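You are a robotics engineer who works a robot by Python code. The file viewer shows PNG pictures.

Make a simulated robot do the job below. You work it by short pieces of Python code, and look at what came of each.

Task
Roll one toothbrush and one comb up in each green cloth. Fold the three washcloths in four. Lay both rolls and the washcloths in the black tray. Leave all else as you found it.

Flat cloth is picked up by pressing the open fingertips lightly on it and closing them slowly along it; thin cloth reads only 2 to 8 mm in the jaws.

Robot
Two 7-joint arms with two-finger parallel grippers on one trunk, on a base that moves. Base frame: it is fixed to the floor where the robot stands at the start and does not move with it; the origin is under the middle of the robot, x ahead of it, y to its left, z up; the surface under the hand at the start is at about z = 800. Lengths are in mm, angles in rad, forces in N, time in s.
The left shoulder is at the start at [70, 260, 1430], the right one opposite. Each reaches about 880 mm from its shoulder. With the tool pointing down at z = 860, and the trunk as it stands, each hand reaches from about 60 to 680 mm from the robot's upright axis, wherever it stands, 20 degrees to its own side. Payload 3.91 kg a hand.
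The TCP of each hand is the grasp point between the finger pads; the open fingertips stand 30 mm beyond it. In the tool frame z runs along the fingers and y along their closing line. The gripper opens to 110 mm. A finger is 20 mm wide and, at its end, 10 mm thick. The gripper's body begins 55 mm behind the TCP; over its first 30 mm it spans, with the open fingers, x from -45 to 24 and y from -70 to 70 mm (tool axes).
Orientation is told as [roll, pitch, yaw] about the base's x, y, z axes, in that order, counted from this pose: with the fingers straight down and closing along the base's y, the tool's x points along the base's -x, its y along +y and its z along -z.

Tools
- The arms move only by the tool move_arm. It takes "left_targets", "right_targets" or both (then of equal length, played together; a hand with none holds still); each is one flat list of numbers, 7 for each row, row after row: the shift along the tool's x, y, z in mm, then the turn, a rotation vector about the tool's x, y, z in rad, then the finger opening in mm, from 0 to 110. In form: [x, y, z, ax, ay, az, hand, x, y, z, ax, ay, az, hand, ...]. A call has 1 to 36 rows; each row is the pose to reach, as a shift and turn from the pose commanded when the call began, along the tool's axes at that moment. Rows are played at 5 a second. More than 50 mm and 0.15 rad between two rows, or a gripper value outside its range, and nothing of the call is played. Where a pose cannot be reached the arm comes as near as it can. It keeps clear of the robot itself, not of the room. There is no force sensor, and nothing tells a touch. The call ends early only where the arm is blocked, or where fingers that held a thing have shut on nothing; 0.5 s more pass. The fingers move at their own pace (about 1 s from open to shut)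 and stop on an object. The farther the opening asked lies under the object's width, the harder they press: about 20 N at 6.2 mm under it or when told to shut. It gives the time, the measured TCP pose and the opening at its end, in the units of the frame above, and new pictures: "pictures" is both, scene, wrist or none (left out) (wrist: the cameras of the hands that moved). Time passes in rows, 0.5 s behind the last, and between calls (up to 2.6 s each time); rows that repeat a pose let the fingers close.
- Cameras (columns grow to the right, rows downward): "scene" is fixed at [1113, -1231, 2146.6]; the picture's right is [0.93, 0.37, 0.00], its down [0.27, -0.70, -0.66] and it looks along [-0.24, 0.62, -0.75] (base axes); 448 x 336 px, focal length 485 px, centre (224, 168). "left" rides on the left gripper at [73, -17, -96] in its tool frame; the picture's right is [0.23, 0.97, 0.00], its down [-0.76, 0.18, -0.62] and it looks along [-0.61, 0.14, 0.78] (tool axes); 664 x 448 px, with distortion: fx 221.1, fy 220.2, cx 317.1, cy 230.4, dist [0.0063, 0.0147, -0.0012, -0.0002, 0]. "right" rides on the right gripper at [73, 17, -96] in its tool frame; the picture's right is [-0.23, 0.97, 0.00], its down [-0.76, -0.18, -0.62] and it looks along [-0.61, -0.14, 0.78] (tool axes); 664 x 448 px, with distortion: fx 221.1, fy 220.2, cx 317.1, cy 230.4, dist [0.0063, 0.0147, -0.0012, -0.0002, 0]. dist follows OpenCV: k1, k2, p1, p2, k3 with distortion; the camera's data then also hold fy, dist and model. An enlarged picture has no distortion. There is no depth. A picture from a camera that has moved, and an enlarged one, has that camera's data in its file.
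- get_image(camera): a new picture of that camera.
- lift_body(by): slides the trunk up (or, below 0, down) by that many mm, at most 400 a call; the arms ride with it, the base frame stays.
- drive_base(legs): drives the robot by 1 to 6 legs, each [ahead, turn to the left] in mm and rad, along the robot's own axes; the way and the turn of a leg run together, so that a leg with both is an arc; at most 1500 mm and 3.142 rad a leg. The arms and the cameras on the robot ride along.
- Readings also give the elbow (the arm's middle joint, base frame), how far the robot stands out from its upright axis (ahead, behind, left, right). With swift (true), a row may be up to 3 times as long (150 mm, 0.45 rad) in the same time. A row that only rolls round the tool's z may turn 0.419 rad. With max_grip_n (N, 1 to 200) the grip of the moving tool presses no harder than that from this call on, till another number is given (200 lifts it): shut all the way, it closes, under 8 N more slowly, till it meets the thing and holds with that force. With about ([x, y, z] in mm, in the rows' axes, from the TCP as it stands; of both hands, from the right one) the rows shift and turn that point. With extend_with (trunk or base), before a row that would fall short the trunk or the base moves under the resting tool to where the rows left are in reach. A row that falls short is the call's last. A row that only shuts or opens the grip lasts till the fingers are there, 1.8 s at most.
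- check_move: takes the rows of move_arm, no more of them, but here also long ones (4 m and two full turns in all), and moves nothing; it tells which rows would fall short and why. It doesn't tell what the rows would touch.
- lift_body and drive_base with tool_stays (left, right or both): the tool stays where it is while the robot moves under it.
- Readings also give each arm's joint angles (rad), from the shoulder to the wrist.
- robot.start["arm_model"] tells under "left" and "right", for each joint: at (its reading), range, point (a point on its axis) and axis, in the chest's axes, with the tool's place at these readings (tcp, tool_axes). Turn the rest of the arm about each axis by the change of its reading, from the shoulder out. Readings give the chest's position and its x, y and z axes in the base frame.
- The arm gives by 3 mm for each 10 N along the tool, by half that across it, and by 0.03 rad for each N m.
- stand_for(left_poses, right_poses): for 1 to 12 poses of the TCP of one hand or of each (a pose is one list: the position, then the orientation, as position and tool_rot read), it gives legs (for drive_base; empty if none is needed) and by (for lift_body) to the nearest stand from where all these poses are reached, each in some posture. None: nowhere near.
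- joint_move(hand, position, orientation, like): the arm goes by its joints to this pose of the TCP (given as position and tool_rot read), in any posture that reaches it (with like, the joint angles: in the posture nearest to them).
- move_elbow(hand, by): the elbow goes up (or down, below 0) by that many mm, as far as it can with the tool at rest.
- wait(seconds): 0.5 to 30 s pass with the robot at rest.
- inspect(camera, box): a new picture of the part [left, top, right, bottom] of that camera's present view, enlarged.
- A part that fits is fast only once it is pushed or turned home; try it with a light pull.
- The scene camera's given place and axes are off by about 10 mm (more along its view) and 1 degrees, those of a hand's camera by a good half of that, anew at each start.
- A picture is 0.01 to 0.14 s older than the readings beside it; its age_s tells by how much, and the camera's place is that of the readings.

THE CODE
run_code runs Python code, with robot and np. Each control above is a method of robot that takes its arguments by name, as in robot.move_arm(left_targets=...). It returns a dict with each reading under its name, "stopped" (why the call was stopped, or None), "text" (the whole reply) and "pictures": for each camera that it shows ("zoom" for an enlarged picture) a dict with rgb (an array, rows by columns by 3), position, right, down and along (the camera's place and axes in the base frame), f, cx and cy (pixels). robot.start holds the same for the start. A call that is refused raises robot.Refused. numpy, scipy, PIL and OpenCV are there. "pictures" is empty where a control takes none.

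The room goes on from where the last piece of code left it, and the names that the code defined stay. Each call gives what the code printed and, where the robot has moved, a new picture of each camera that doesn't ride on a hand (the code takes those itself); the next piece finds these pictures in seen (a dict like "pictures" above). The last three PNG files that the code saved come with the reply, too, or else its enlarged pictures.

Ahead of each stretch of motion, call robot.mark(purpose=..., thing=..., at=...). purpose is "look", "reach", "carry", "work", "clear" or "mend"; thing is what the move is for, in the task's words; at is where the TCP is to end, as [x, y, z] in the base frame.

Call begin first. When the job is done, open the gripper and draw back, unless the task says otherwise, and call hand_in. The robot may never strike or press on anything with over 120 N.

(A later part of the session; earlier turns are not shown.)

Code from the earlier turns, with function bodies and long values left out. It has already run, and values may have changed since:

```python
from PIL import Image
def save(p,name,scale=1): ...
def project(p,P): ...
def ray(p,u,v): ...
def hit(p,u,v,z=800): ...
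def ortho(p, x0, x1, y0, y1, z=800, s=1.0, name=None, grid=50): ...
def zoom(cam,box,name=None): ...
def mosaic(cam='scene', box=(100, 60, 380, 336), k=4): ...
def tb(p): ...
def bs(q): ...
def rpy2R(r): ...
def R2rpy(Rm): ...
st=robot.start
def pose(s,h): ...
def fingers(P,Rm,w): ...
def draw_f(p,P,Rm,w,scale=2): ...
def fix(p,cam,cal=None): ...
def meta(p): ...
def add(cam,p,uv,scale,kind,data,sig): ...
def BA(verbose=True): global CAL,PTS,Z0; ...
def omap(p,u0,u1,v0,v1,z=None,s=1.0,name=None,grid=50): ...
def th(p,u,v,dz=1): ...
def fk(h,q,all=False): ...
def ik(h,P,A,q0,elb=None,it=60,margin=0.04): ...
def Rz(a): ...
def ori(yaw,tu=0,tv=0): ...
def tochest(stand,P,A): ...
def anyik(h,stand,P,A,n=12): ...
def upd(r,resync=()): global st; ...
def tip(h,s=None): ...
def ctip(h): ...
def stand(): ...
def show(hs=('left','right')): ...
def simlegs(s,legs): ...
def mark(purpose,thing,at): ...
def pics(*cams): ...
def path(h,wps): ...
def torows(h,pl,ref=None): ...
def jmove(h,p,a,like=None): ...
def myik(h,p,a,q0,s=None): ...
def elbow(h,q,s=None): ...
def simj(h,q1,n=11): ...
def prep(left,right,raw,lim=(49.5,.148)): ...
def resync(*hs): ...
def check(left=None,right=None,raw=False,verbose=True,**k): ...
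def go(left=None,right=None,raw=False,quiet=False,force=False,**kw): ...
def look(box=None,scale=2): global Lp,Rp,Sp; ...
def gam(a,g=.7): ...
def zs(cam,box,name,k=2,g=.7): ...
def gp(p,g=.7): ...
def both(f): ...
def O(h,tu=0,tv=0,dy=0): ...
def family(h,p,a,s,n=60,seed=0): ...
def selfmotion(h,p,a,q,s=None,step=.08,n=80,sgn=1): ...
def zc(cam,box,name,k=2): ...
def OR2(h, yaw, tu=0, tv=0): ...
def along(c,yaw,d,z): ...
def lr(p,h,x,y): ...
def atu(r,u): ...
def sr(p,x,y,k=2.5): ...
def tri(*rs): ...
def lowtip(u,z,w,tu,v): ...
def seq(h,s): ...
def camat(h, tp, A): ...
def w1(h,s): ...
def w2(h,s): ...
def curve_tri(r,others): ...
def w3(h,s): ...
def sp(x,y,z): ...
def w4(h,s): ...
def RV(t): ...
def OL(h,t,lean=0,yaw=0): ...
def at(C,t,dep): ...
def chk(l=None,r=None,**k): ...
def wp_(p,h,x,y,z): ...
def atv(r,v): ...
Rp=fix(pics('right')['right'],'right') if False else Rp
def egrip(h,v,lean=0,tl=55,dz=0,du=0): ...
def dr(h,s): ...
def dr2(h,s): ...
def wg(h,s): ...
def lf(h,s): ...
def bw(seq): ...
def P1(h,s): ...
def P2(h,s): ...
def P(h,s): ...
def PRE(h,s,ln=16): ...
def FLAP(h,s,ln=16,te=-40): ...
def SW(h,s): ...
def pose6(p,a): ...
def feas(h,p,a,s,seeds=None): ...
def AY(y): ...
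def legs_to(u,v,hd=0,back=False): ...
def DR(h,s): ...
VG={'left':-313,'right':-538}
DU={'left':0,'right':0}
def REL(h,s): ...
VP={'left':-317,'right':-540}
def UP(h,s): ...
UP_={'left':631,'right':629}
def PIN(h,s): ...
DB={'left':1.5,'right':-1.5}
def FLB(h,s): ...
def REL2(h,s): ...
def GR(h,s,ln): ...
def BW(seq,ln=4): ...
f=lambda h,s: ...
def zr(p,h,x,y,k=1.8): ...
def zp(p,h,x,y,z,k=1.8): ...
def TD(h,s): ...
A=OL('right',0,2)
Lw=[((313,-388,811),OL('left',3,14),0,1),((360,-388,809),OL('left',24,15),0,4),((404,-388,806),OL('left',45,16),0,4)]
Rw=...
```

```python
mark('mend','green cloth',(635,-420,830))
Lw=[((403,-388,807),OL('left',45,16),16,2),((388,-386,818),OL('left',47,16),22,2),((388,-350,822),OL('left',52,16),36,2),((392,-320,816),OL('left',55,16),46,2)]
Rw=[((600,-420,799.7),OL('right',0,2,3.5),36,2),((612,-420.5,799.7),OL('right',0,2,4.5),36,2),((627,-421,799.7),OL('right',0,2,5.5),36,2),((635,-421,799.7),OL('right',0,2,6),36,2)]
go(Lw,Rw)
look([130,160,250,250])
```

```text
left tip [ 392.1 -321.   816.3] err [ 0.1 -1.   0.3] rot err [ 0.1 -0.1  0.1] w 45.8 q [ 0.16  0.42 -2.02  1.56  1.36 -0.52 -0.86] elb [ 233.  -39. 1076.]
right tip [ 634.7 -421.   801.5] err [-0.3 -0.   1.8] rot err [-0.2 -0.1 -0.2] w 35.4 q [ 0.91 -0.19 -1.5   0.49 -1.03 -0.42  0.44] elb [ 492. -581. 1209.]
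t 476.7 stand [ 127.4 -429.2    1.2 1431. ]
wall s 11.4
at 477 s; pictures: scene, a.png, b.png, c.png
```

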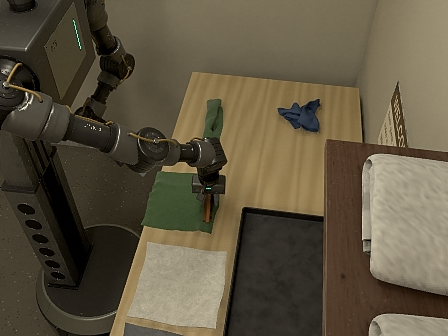

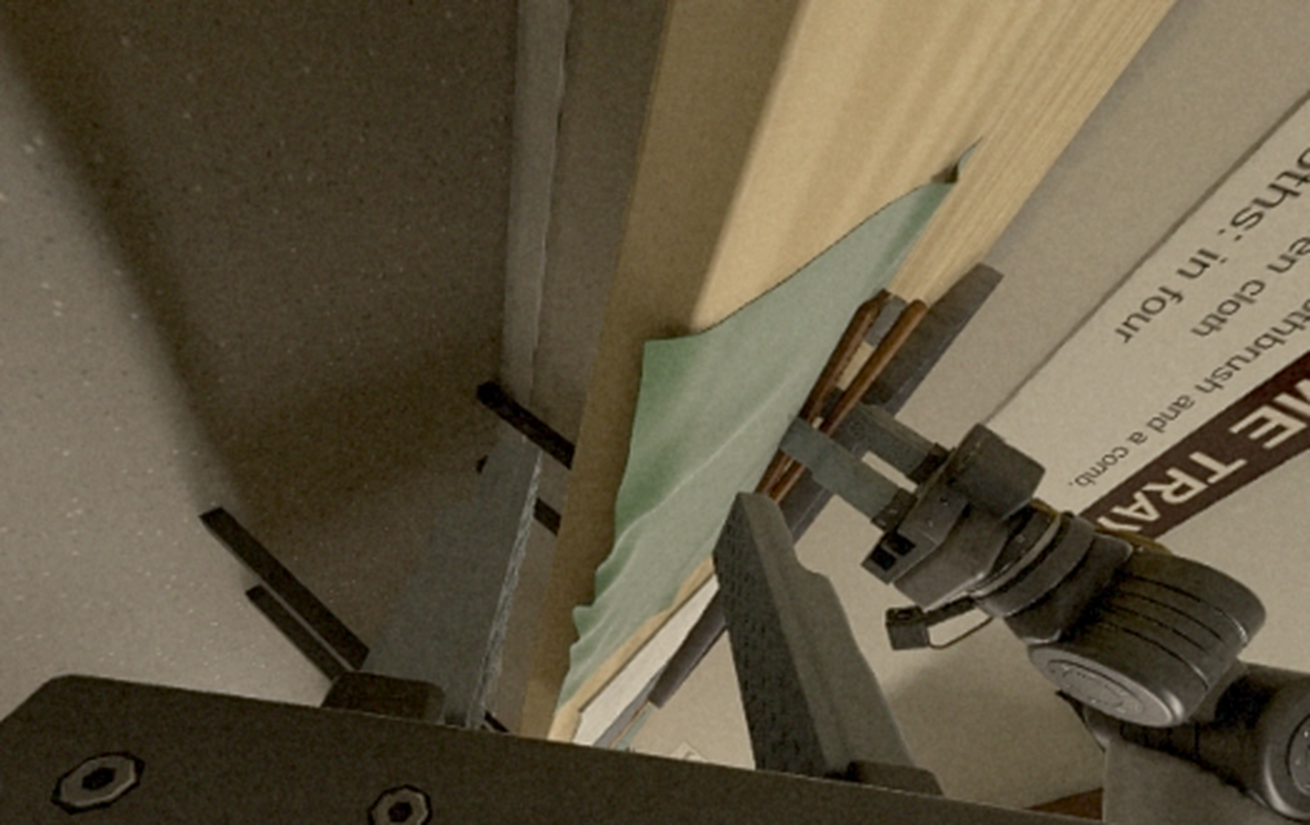

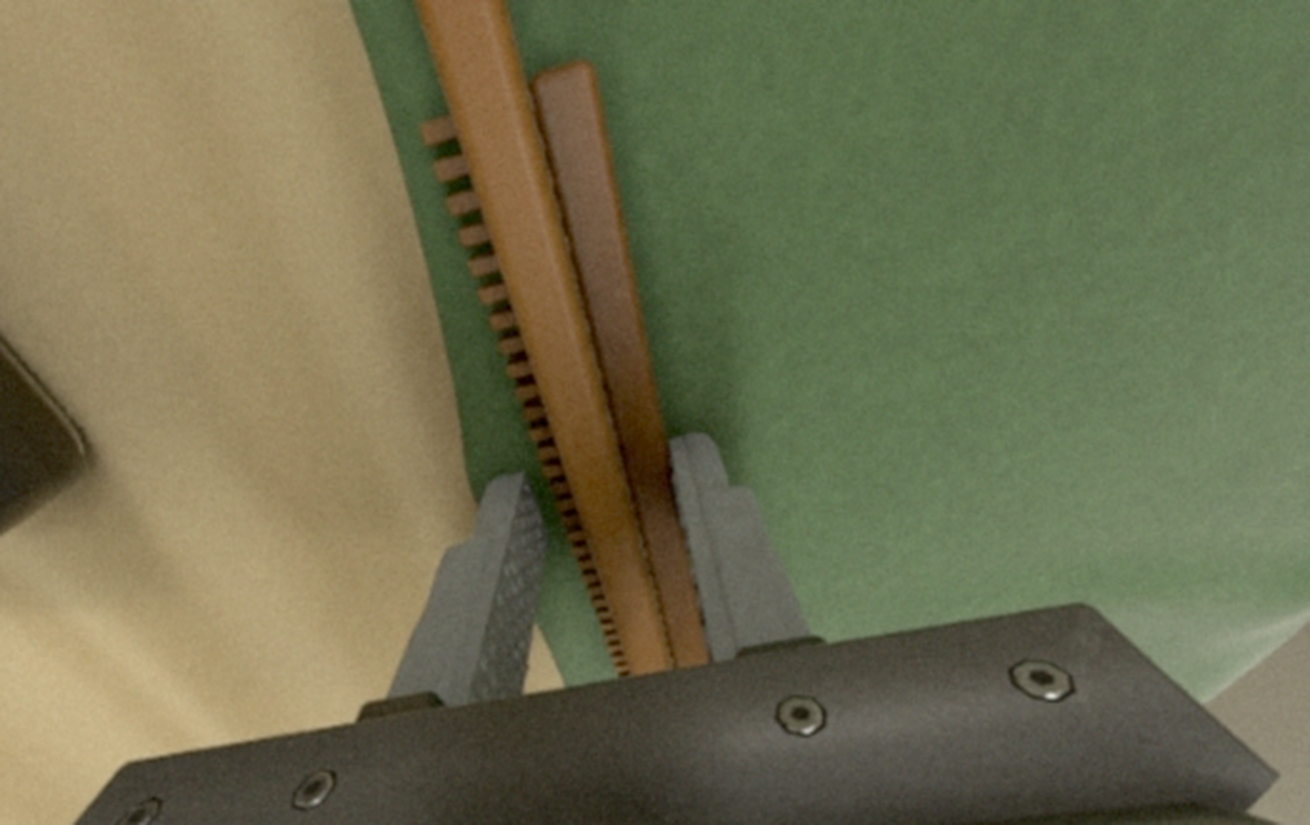

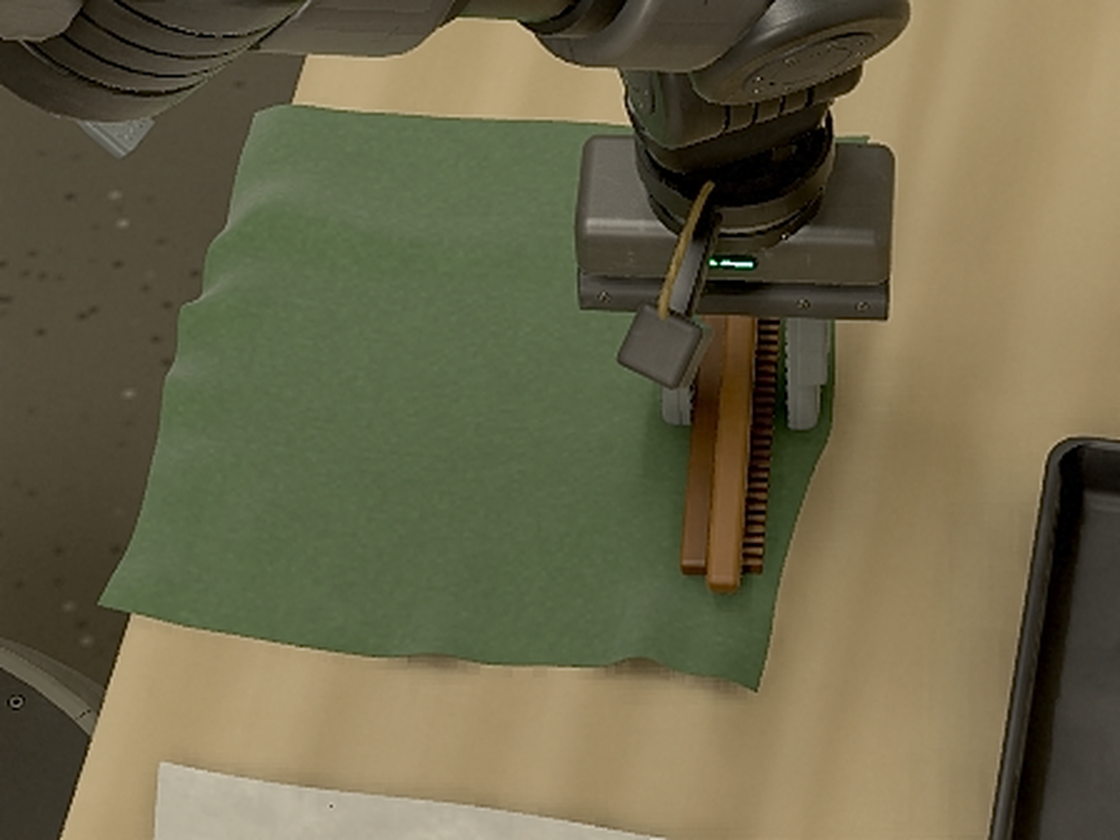

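```python
for nm,(x,y,z) in dict(nr=(98,605,800),nl=(255,114,797),n1=(222,235,802),n2=(180,308,802),n3=(145,500,800),fr=(759,691,801),fl=(869,138,801),fm=(832,420,801),r1=(560,668,801),r2=(350,655,801),r3=(135,614,801),l0=(295,106,801),l1=(420,117,801),l2=(560,124,801)).items(): print(nm,sp(x,y,z))
print('nl',tri(sr(Sp,255,114),lr(Lp,'left',644,341)))
zz=zoom('left',[470,40,664,260]); Image.fromarray(gam(zz['rgb'],.7)).rotate(135,expand=True).resize((1100,1100)).save('a.png')
```

```text
nr [ 419.5 -545.3  800. ]
nl [ 419.5 -302.7  797. ]
n1 [ 422.9 -369.9  802. ]
n2 [ 415.7 -407.7  802. ]
n3 [ 424.6 -496.9  800. ]
fr [ 662.4 -547.3  801. ]
fl [ 663.6 -281.9  801. ]
fm [ 670. -423.  801.]
r1 [ 590.3 -548.1  801. ]
r2 [ 514.7 -553.8  801. ]
r3 [ 434.  -547.8  801. ]
l0 [ 435.4 -299.5  801. ]
l1 [ 485.7 -297.8  801. ]
l2 [ 541.4 -293.1  801. ]
nl (array([ 418.2, -298.1,  791.9]), [0.3, 0.3])
at 477 s; pictures: a.png
```

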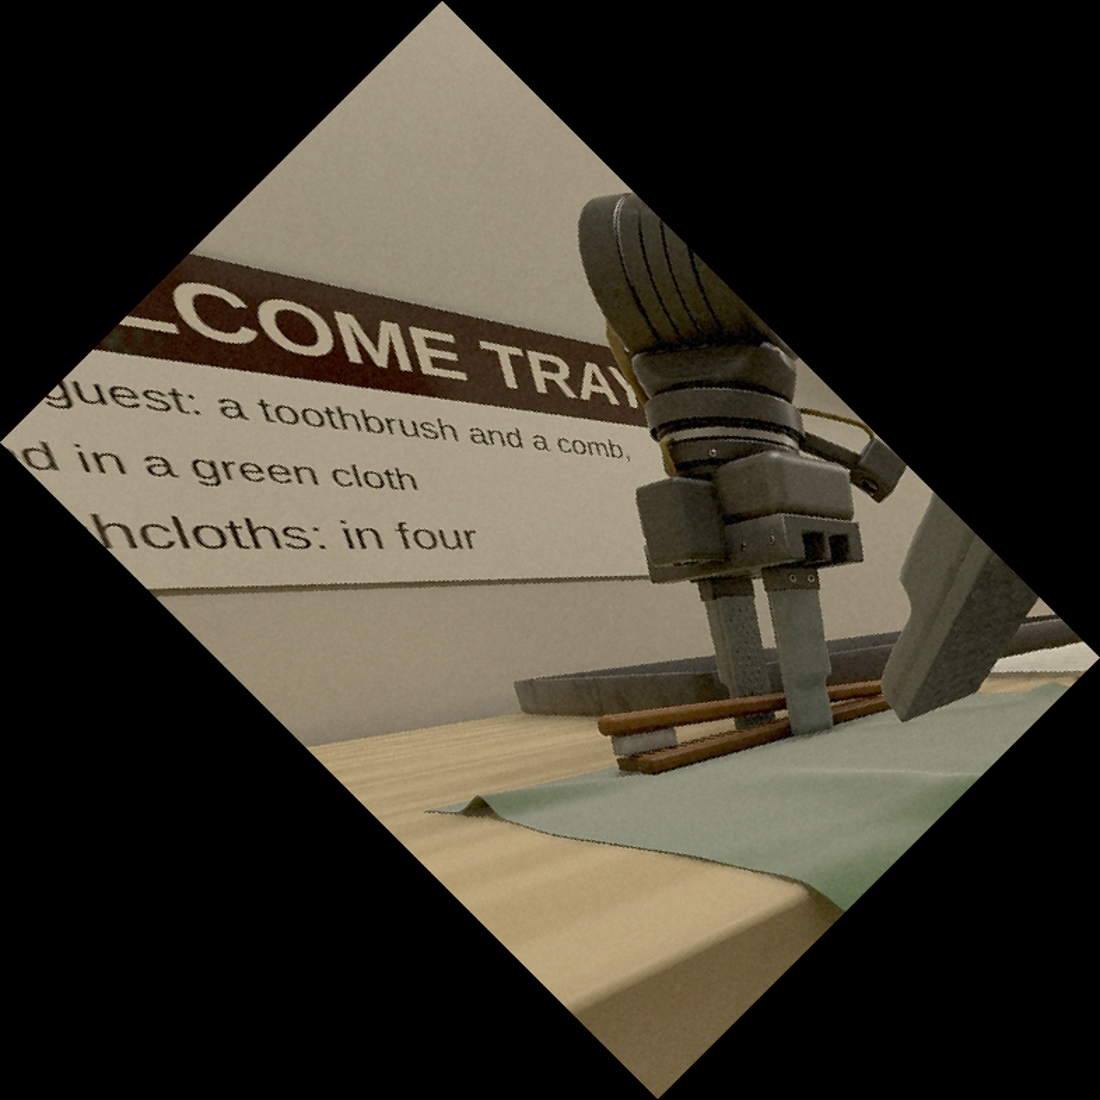

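```python
A6=OL('right',0,2,6); A=OL('right',0,2)
mark('carry','comb and toothbrush',(501.5,-422,833))
go(None,[((634,-421,803.2),A6,36,1),((632.5,-421.3,803.2),A6,25,3),((632.5,-421.3,803.2),A6,25,1)],max_grip_n=9)
assert 27<st['right_gripper_width']<31
go(None,[((632,-421.3,808),A6,25,1),((622,-421.5,814),OL('right',0,2,5.5),25,1),((512,-422,814),A,25,6),((501.5,-422,807),A,25,2),((501.5,-422,803.2),A,25,1),((501.5,-422,803.2),A,40,2),((501.5,-422,836),A,40,2)])
mark('reach','green cloth',(378,-523,830))
go(None,[((470,-470,846),OL('right',14,9),36,2),((425,-512,832),OL('right',32,15),34,3),((396,-523,814),OL('right',55,16),46,3)])
look([130,160,250,250])
```

```text
right tip [ 632.2 -421.   803.7] err [-0.3  0.3  0.5] rot err [-0.1 -0.2  0.2] w 29.4 q [ 0.91 -0.16 -1.49  0.55 -1.04 -0.44  0.46] elb [ 493. -590. 1207.]
t 478.4 stand [ 127.9 -429.3    1.2 1431. ]
wall s 9.1
right tip [ 502.1 -422.1  836.4] err [ 0.6 -0.1  0.4] rot err [-0.2  0.  -0.2] w 40.6 q [ 0.78  0.04 -1.47  1.32 -1.35 -0.76  1.17] elb [ 473. -666. 1164.]
t 481.9 stand [ 128.1 -429.4    1.2 1430.2]
wall s 11.4
right tip [ 395.4 -524.2  814.8] err [-0.6 -1.2  0.8] rot err [-0.2  0.   0.2] w 46.3 q [ 0.2   0.36 -2.12  1.52  1.46 -0.59 -0.83] elb [ 260. -798. 1072.]
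t 485.0 stand [ 128.1 -429.1    1.2 1430.8]
wall s 5.6
at 485 s; pictures: scene, a.png, b.png, c.png
```

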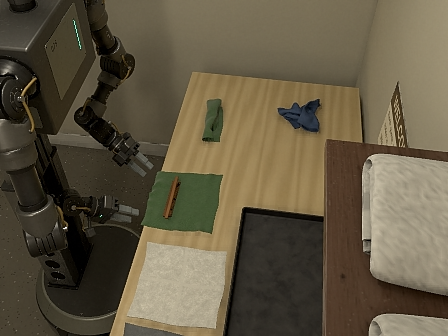

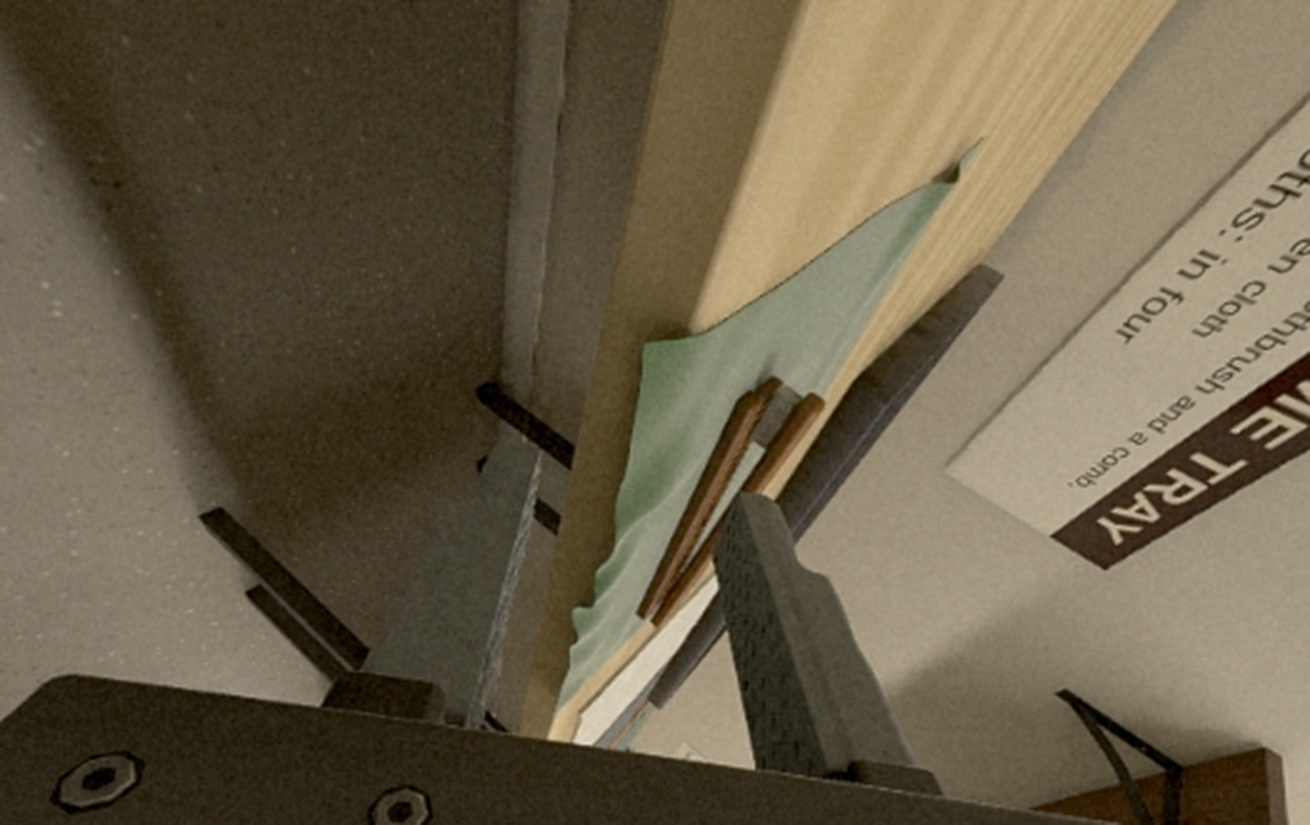

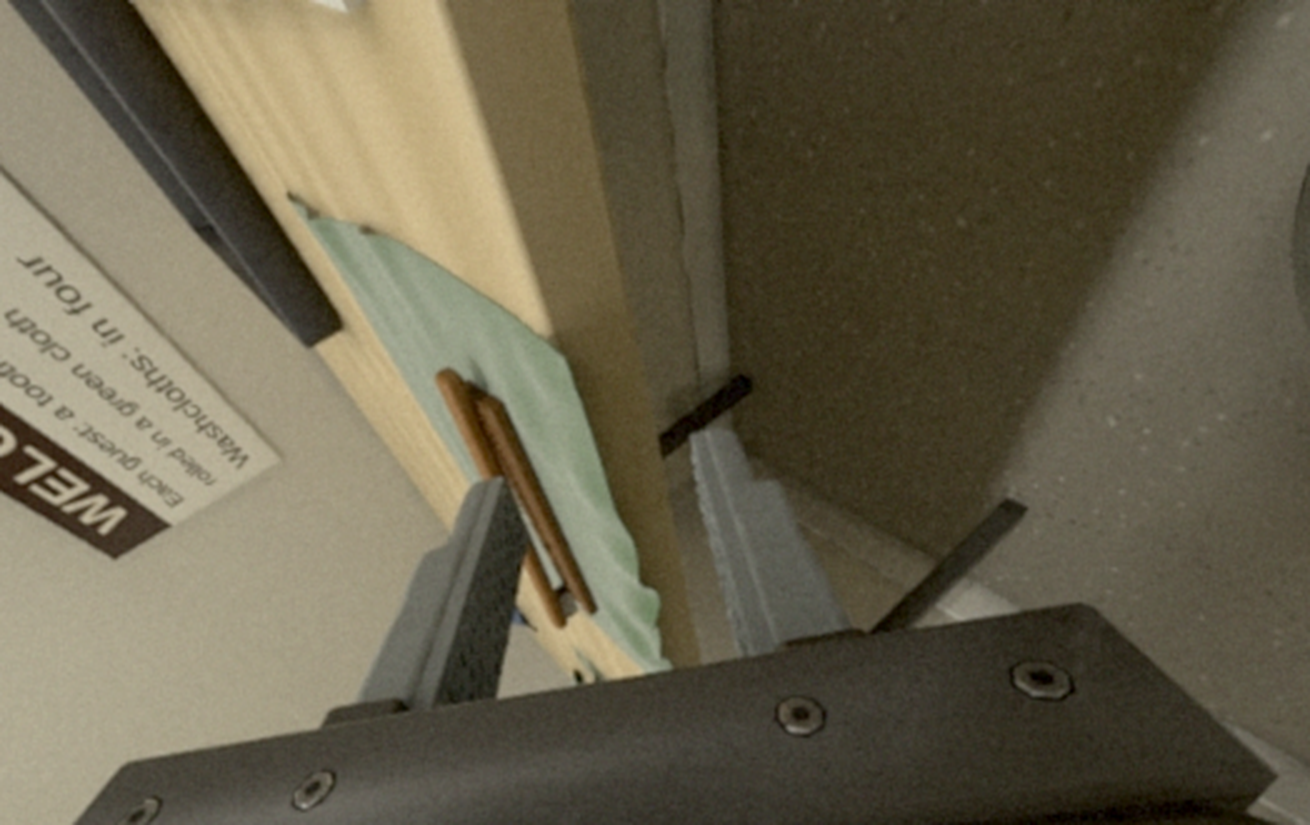

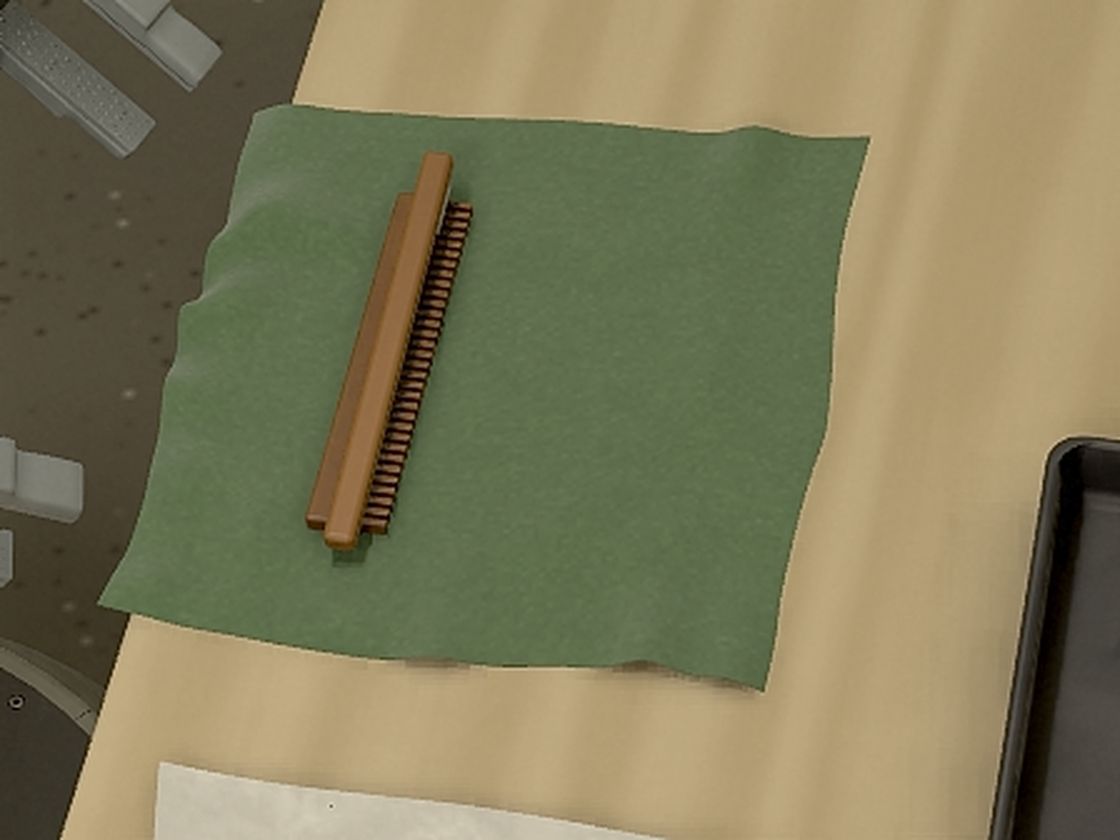

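```python
print('nr',tri(sr(Sp,98,605),lr(Rp,'right',567,357)))
print('rim r',tri(sr(Sp,132,613),lr(Rp,'right',553,340)))
for p in [(120,565),(135,535),(145,500)]: print(sp(*p,800))
for p in [(247,140),(238,180),(228,220)]: print(sp(*p,794))
print(sp(307,521,808),sp(388,527,808),sp(398,195,808),sp(473,206,808))
zs('right',[230,90,380,220],'b.png'); zs('left',[280,90,430,220],'a.png')
print(VG,DU,VP,UP_,DB)
```

```text
nr (array([ 419.8, -545.9,  801.6]), [0.4, 0.4])
rim r (array([ 431.8, -544.8,  798. ]), [0.7, 0.7])
[ 422.9 -526.9  800. ]
[ 424.9 -512.9  800. ]
[ 424.6 -496.9  800. ]
[ 418.7 -314.1  794. ]
[ 420.1 -335.   794. ]
[ 421.1 -355.7  794. ]
[ 487.8 -503.   808. ] [ 517.7 -501.2  808. ] [ 487.5 -344.7  808. ] [ 517.4 -345.8  808. ]
{'left': -313, 'right': -538} {'left': 0, 'right': 0} {'left': -317, 'right': -540} {'left': 631, 'right': 629} {'left': 1.5, 'right': -1.5}
at 485 s; pictures: b.png, a.png
```

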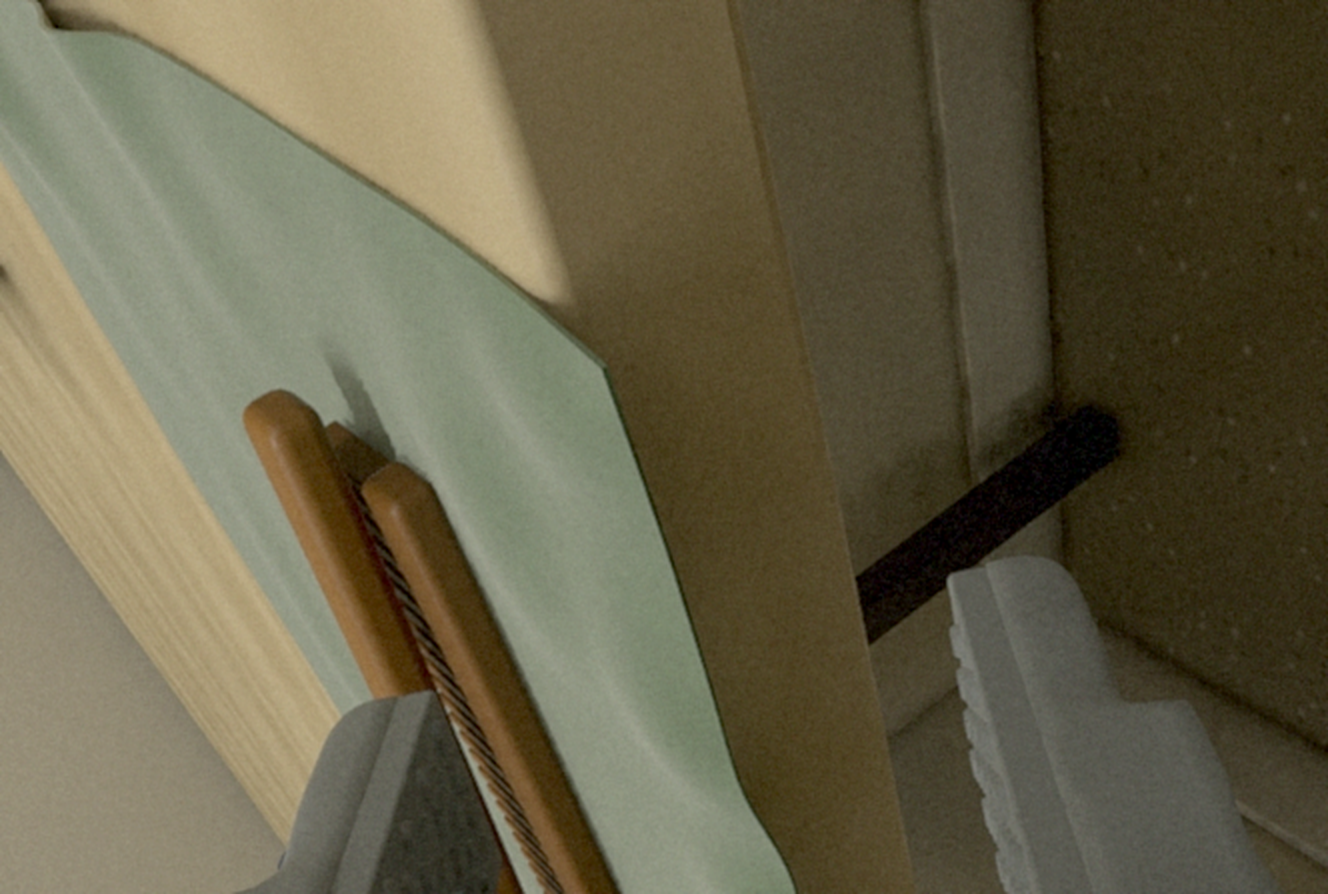

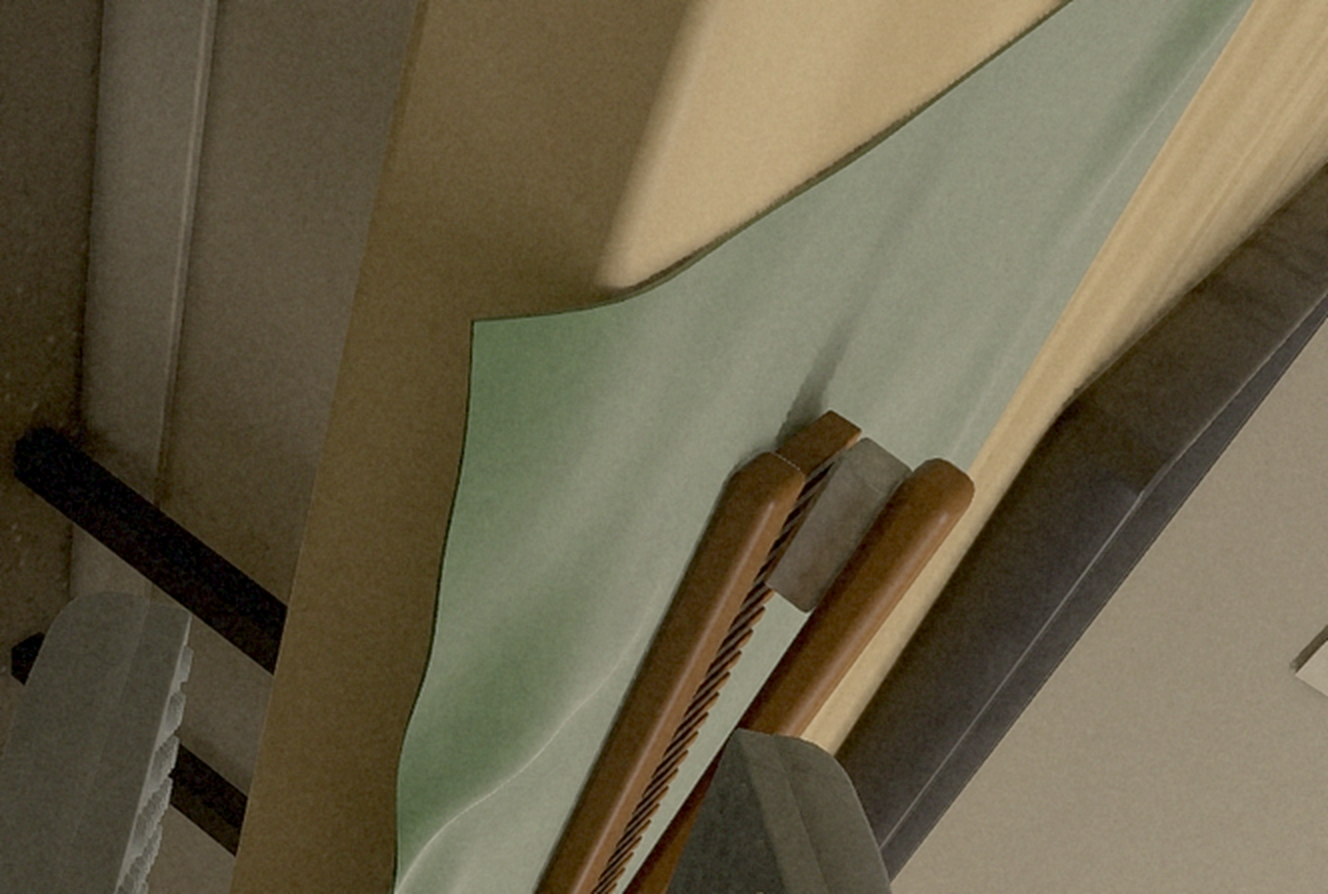

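```python
VG={'left':-319,'right':-529}
mark('reach','green cloth',(405,-424,815))
go(egrip('left',VG['left'],16,du=-2,dz=.5),egrip('right',VG['right'],16,du=-1,dz=1.5),max_grip_n=14)
look([130,160,250,250])
zs('right',[230,130,380,260],'b.png'); zs('left',[260,130,410,260],'a.png')
```

```text
left tip [ 429.  -320.   800.6] err [ 1.5 -1.   2.1] rot err [-0.  -0.6  0.1] w 3.9 q [ 0.18  0.42 -1.93  1.49  1.21 -0.5  -0.76] elb [ 244.  -39. 1078.]
right tip [ 428.8 -530.3  802.5] err [ 0.3 -1.3  3. ] rot err [ 0.2 -0.4 -0.2] w 2.1 q [ 0.15  0.41 -1.9   1.49  1.24 -0.5  -0.78] elb [ 248. -812. 1075.]
t 486.9 stand [ 126.9 -429.5    1.2 1431.2]
wall s 7.0
at 487 s; pictures: scene, c.png, b.png, a.png
```

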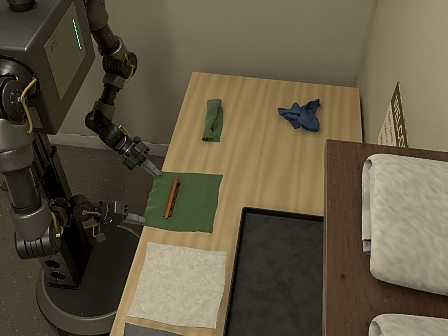

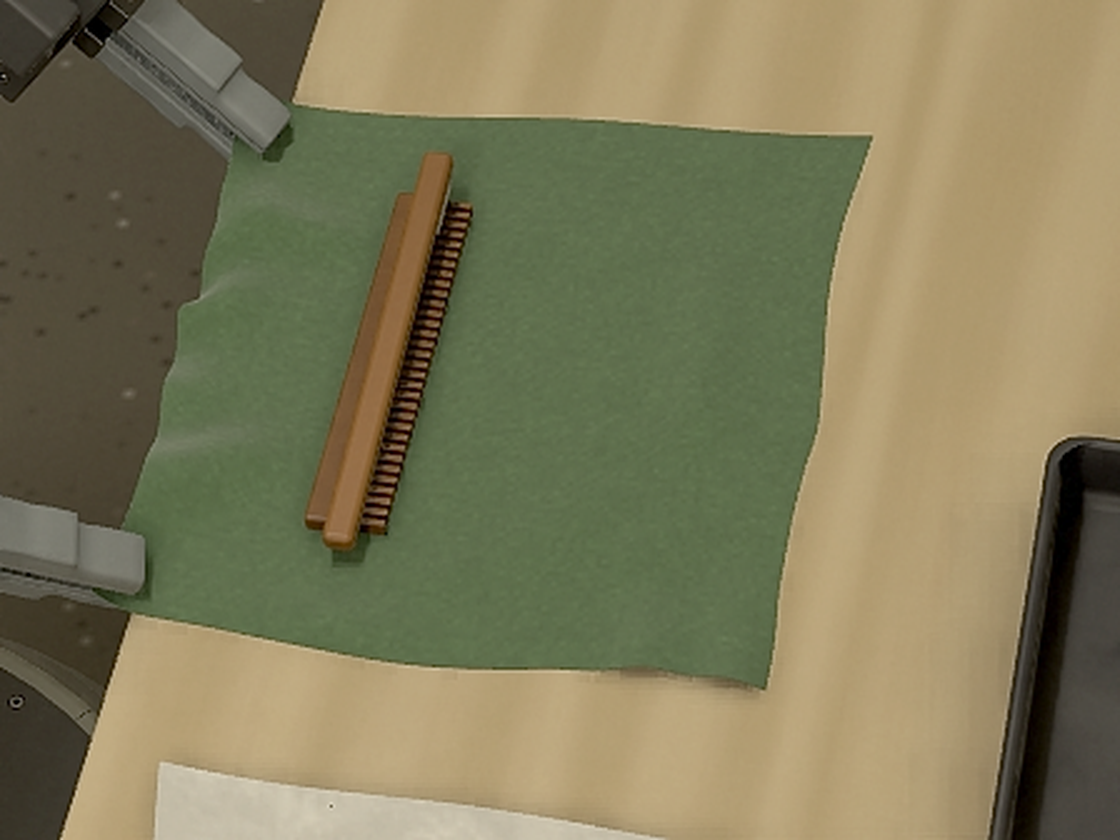

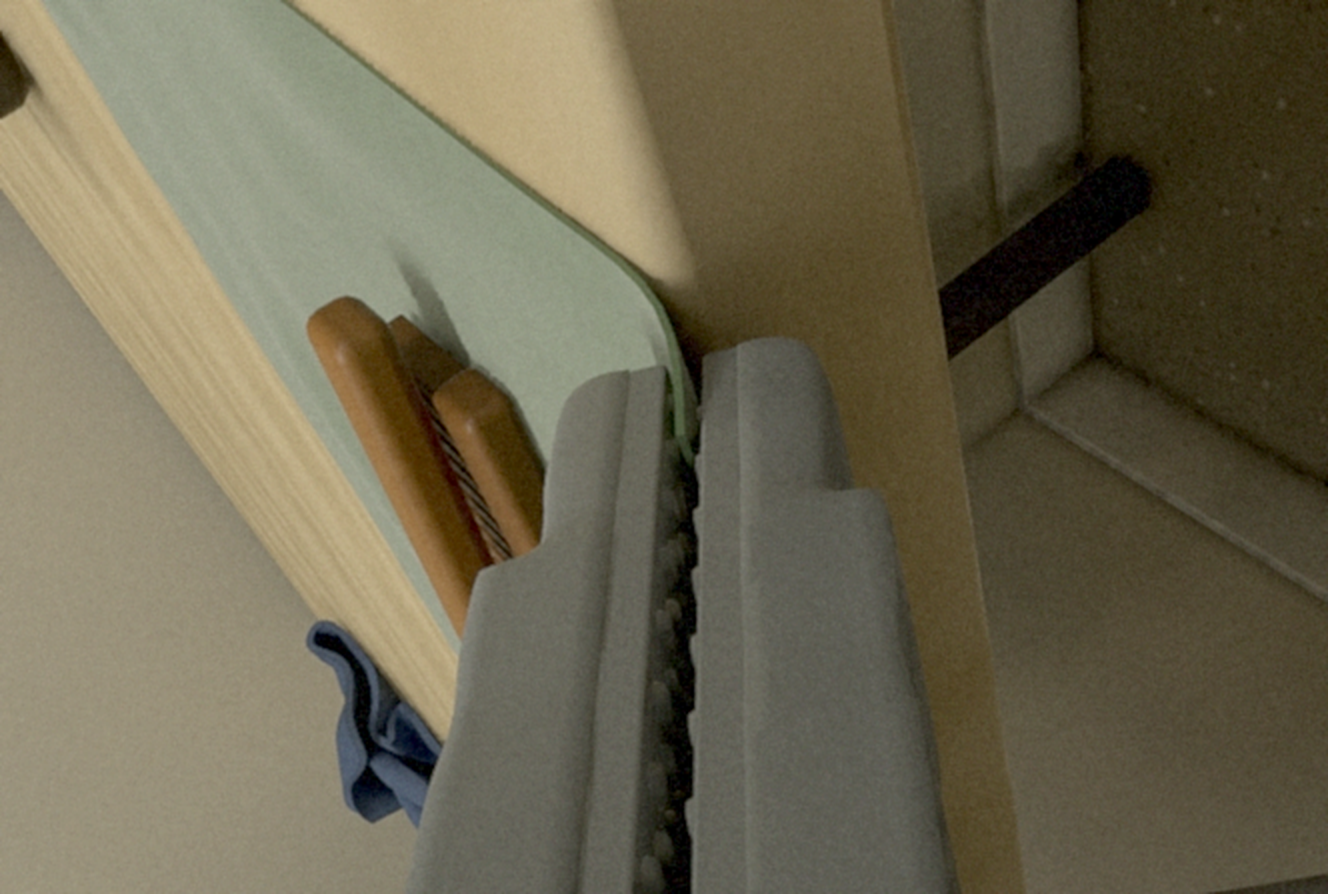

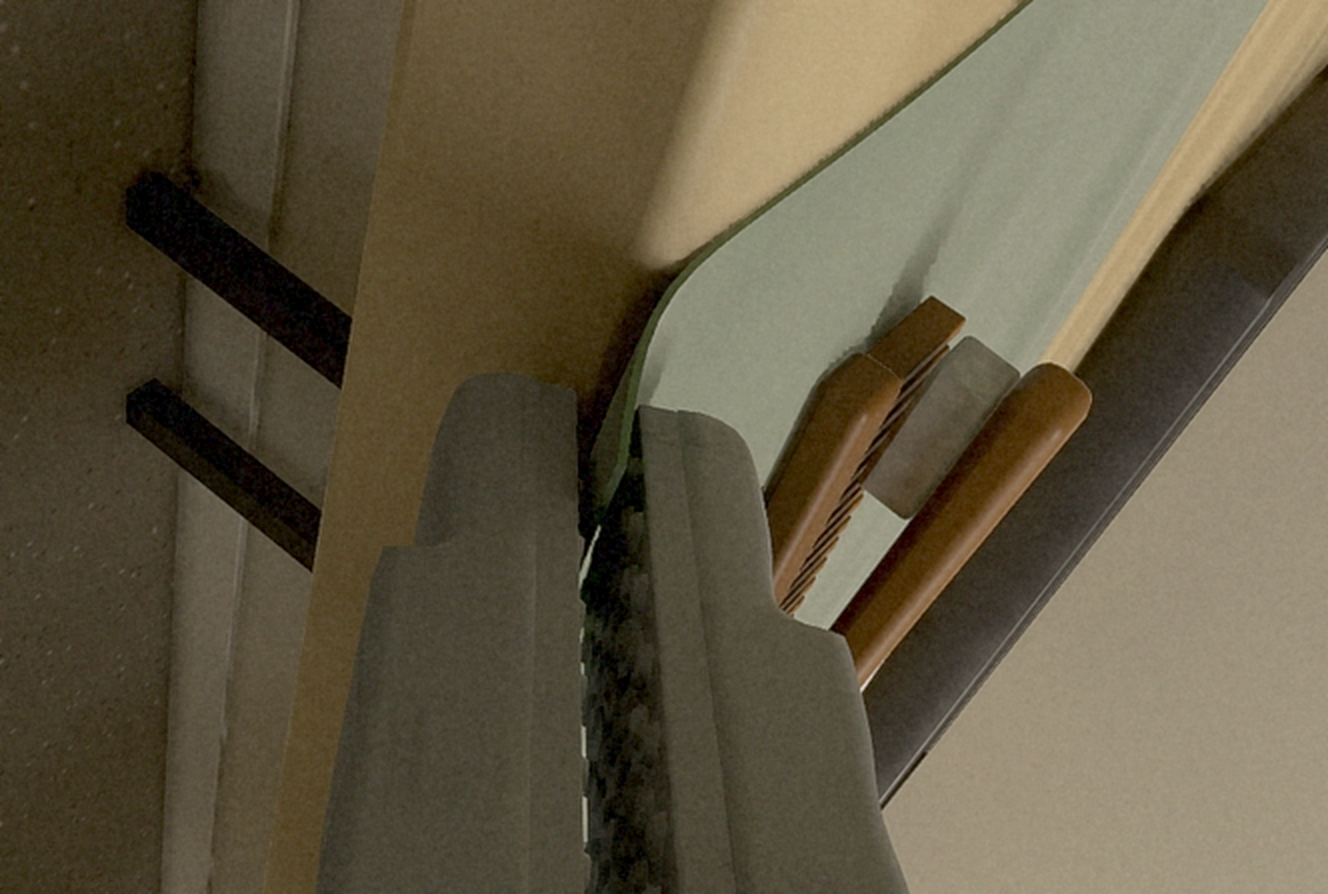

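```python
DU={'left':1.5,'right':1.5}
mark('work','green cloth',(531,-424,847))
go(*both(lambda h,s:[((428.5,VG[h],803),OL(h,55,16),0,2)]+FLAP(h,s)))
look([130,160,250,250])
```

```text
left tip [ 512.6 -319.4  824.5] err [ 0.1 -0.4  0.5] rot err [-0.2  0.2  0. ] w 1.8 q [ 0.98 -0.11 -2.26  0.36 -1.2   0.92  0.63] elb [ 493. -229. 1207.]
right tip [ 512.2 -530.1  824.3] err [-0.3 -1.1  0.3] rot err [-0.2  0.   0. ] w 1.8 q [ 0.96 -0.06 -2.05  0.39 -1.3   0.73  0.56] elb [ 503. -633. 1205.]
t 491.9 stand [ 128.3 -429.4    1.2 1431.1]
wall s 26.0
at 492 s; pictures: scene, a.png, b.png, c.png
```

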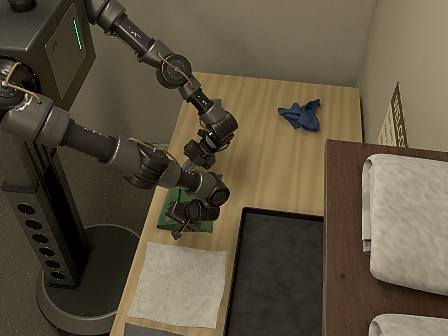

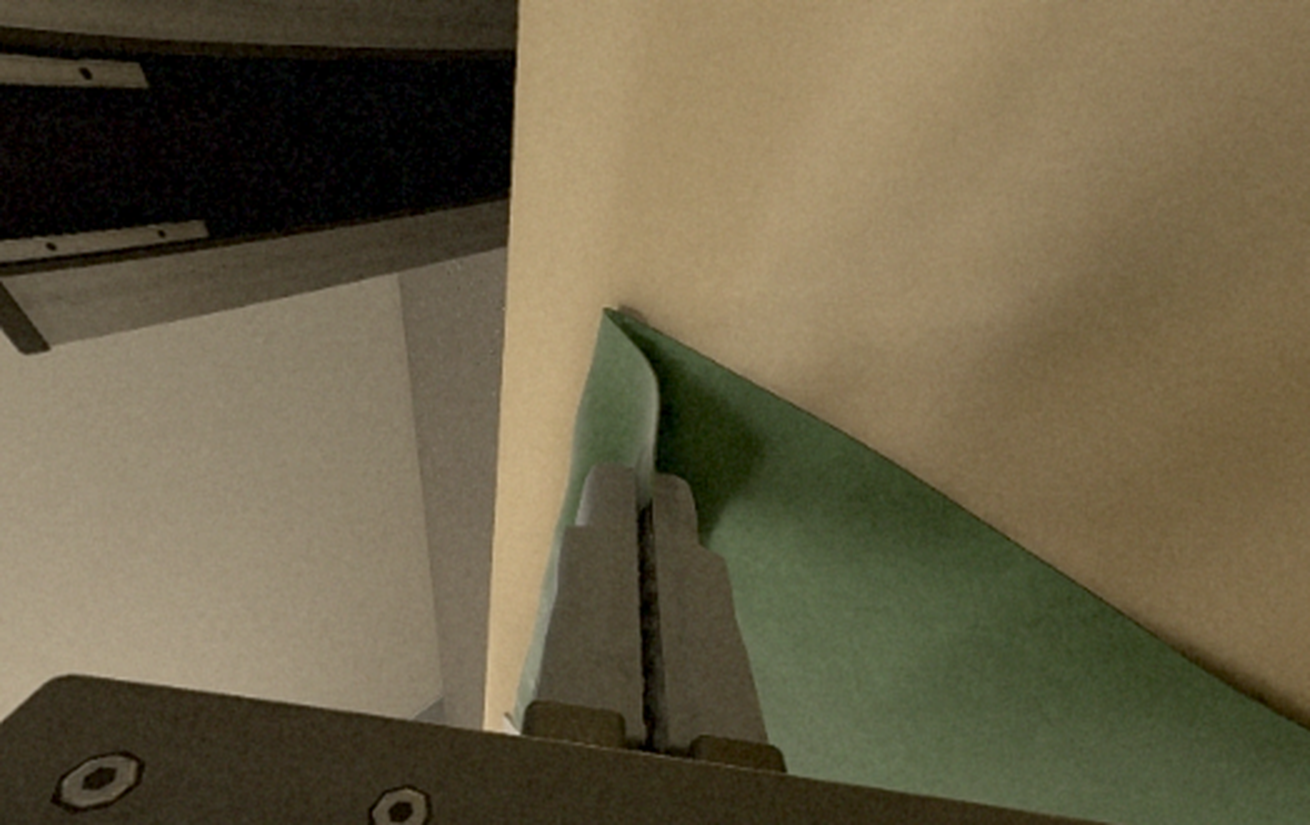

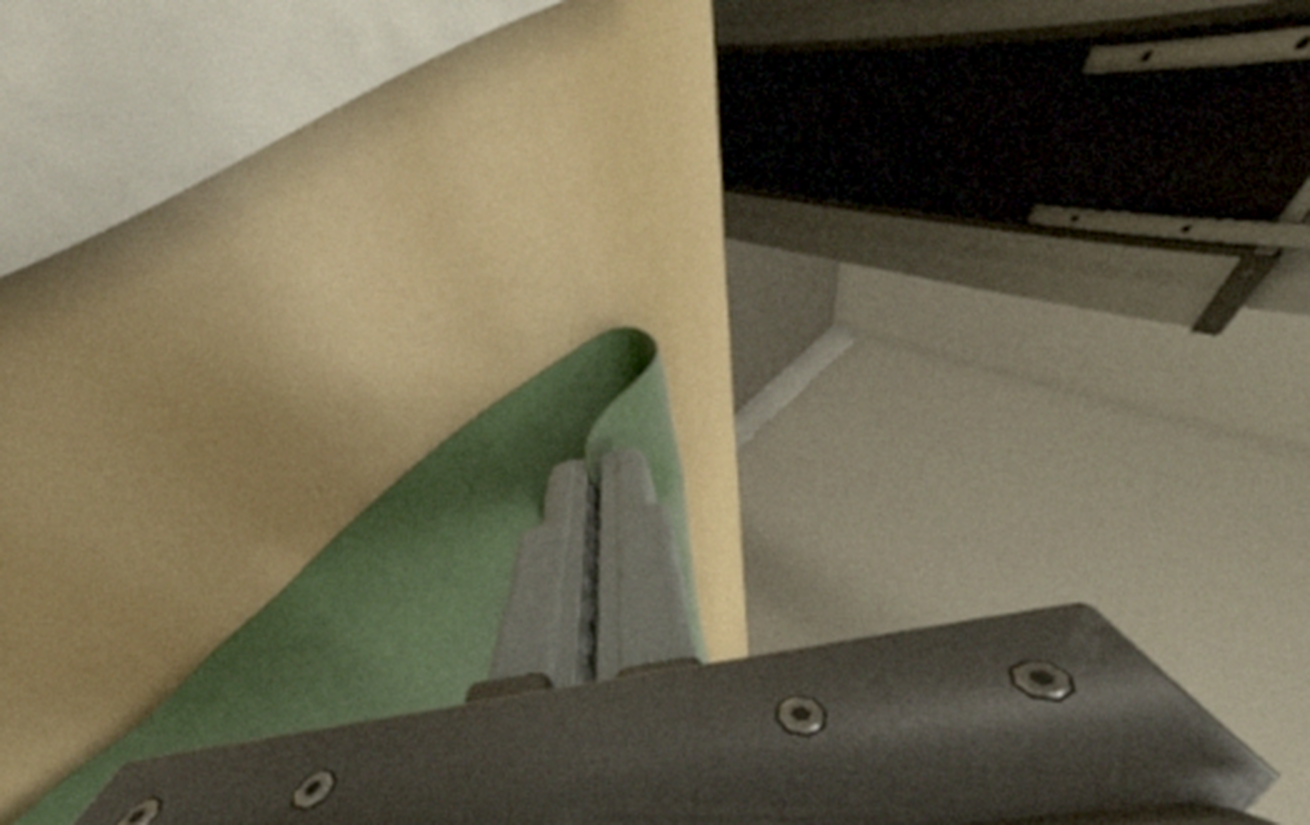

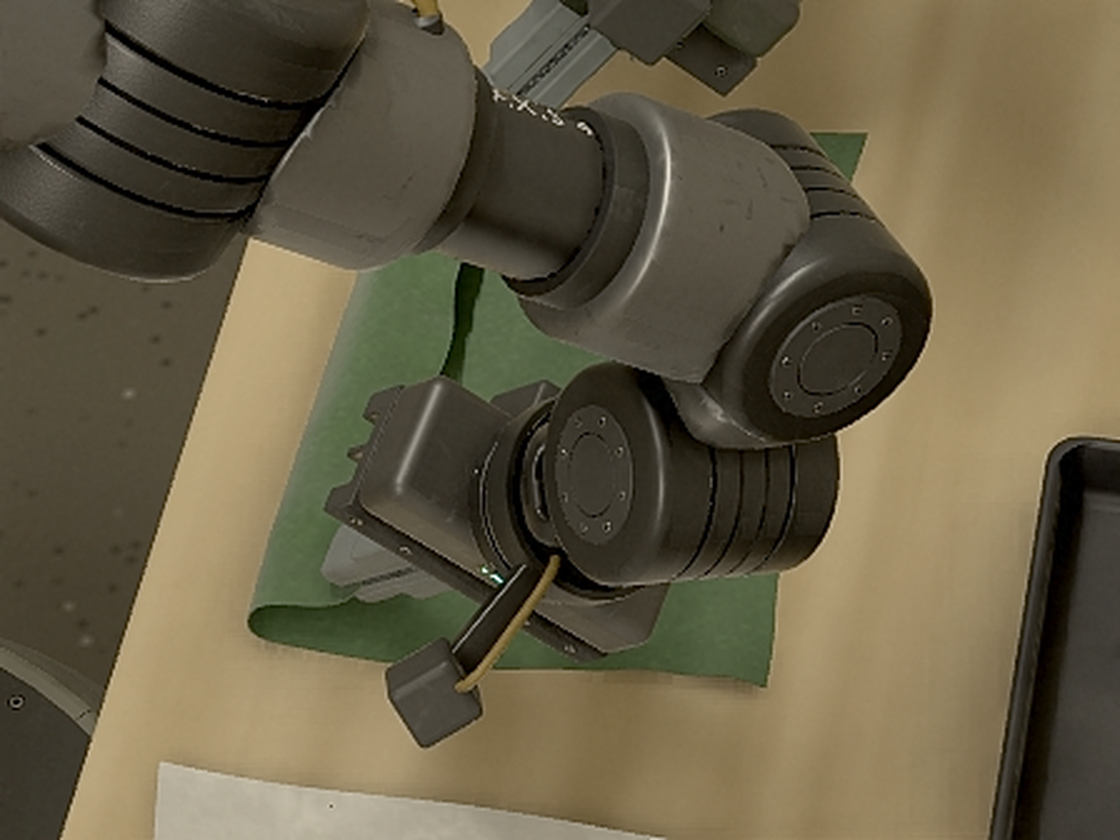

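```python
for p in [(249,622),(280,500),(310,410),(355,278)]: print('fold',sp(*p,808))
print('fold r',tri(sr(Sp,249,622),lr(Rp,'right',645,333)))
print('fold l',wp_(Lp,'left',608,310,805))
print('far',sp(767,686,801),sp(867,134,801),sp(778,580,801))
print('edge',sp(460,268,822),sp(445,372,820))
```

```text
fold [ 477.3 -549.8  808. ]
fold [ 475.9 -495.1  808. ]
fold [ 477.4 -452.8  808. ]
fold [ 480.1 -388.   808. ]
fold r (array([ 478.3, -551.3,  811.7]), [0.8, 0.8])
fold l [ 476.3 -293.   805. ]
far [ 664.9 -544.7  801. ] [ 662.5 -280.   801. ] [ 661.5 -498.4  801. ]
edge [ 521.9 -388.3  822. ] [ 526.2 -436.7  820. ]
at 492 s; pictures: none, as the robot has not moved
```

```python
DU={'left':9,'right':9}
VP={'left':-309,'right':-520}
mark('clear','green cloth',(632,-415,860))
def R1(h,s):
    v=VG[h]; d=DU[h]; w=15
    return [((511+d,v,823),OL(h,-40,16),0,2),((511+d,v,823),OL(h,-40,16),w,2),((518+d,v,825),OL(h,-40,16),w,1),((538+d,v,833),OL(h,-35,16),w,2),((595,(v+VP[h])/2,846),OL(h,-15,12),30,3),((633,VP[h],826),OL(h,0,6),38,3)]
go(*both(R1))
look([130,160,250,250])
```

```text
left tip [ 632.1 -309.2  826.6] err [-0.9 -0.2  0.6] rot err [-0.1  0.1 -0. ] w 38.7 q [ 1.09  0.2  -1.88  1.11 -0.92 -0.18  0.87] elb [ 521. -115. 1248.]
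right tip [ 632.5 -520.1  826.1] err [-0.5 -0.1  0.1] rot err [0.1 0.2 0.1] w 38.2 q [ 1.01  0.2  -1.68  1.09 -1.02 -0.3   0.82] elb [ 521. -728. 1227.]
t 496.6 stand [ 128.  -429.5    1.2 1430.9]
wall s 14.3
at 497 s; pictures: scene, a.png, b.png, c.png
```

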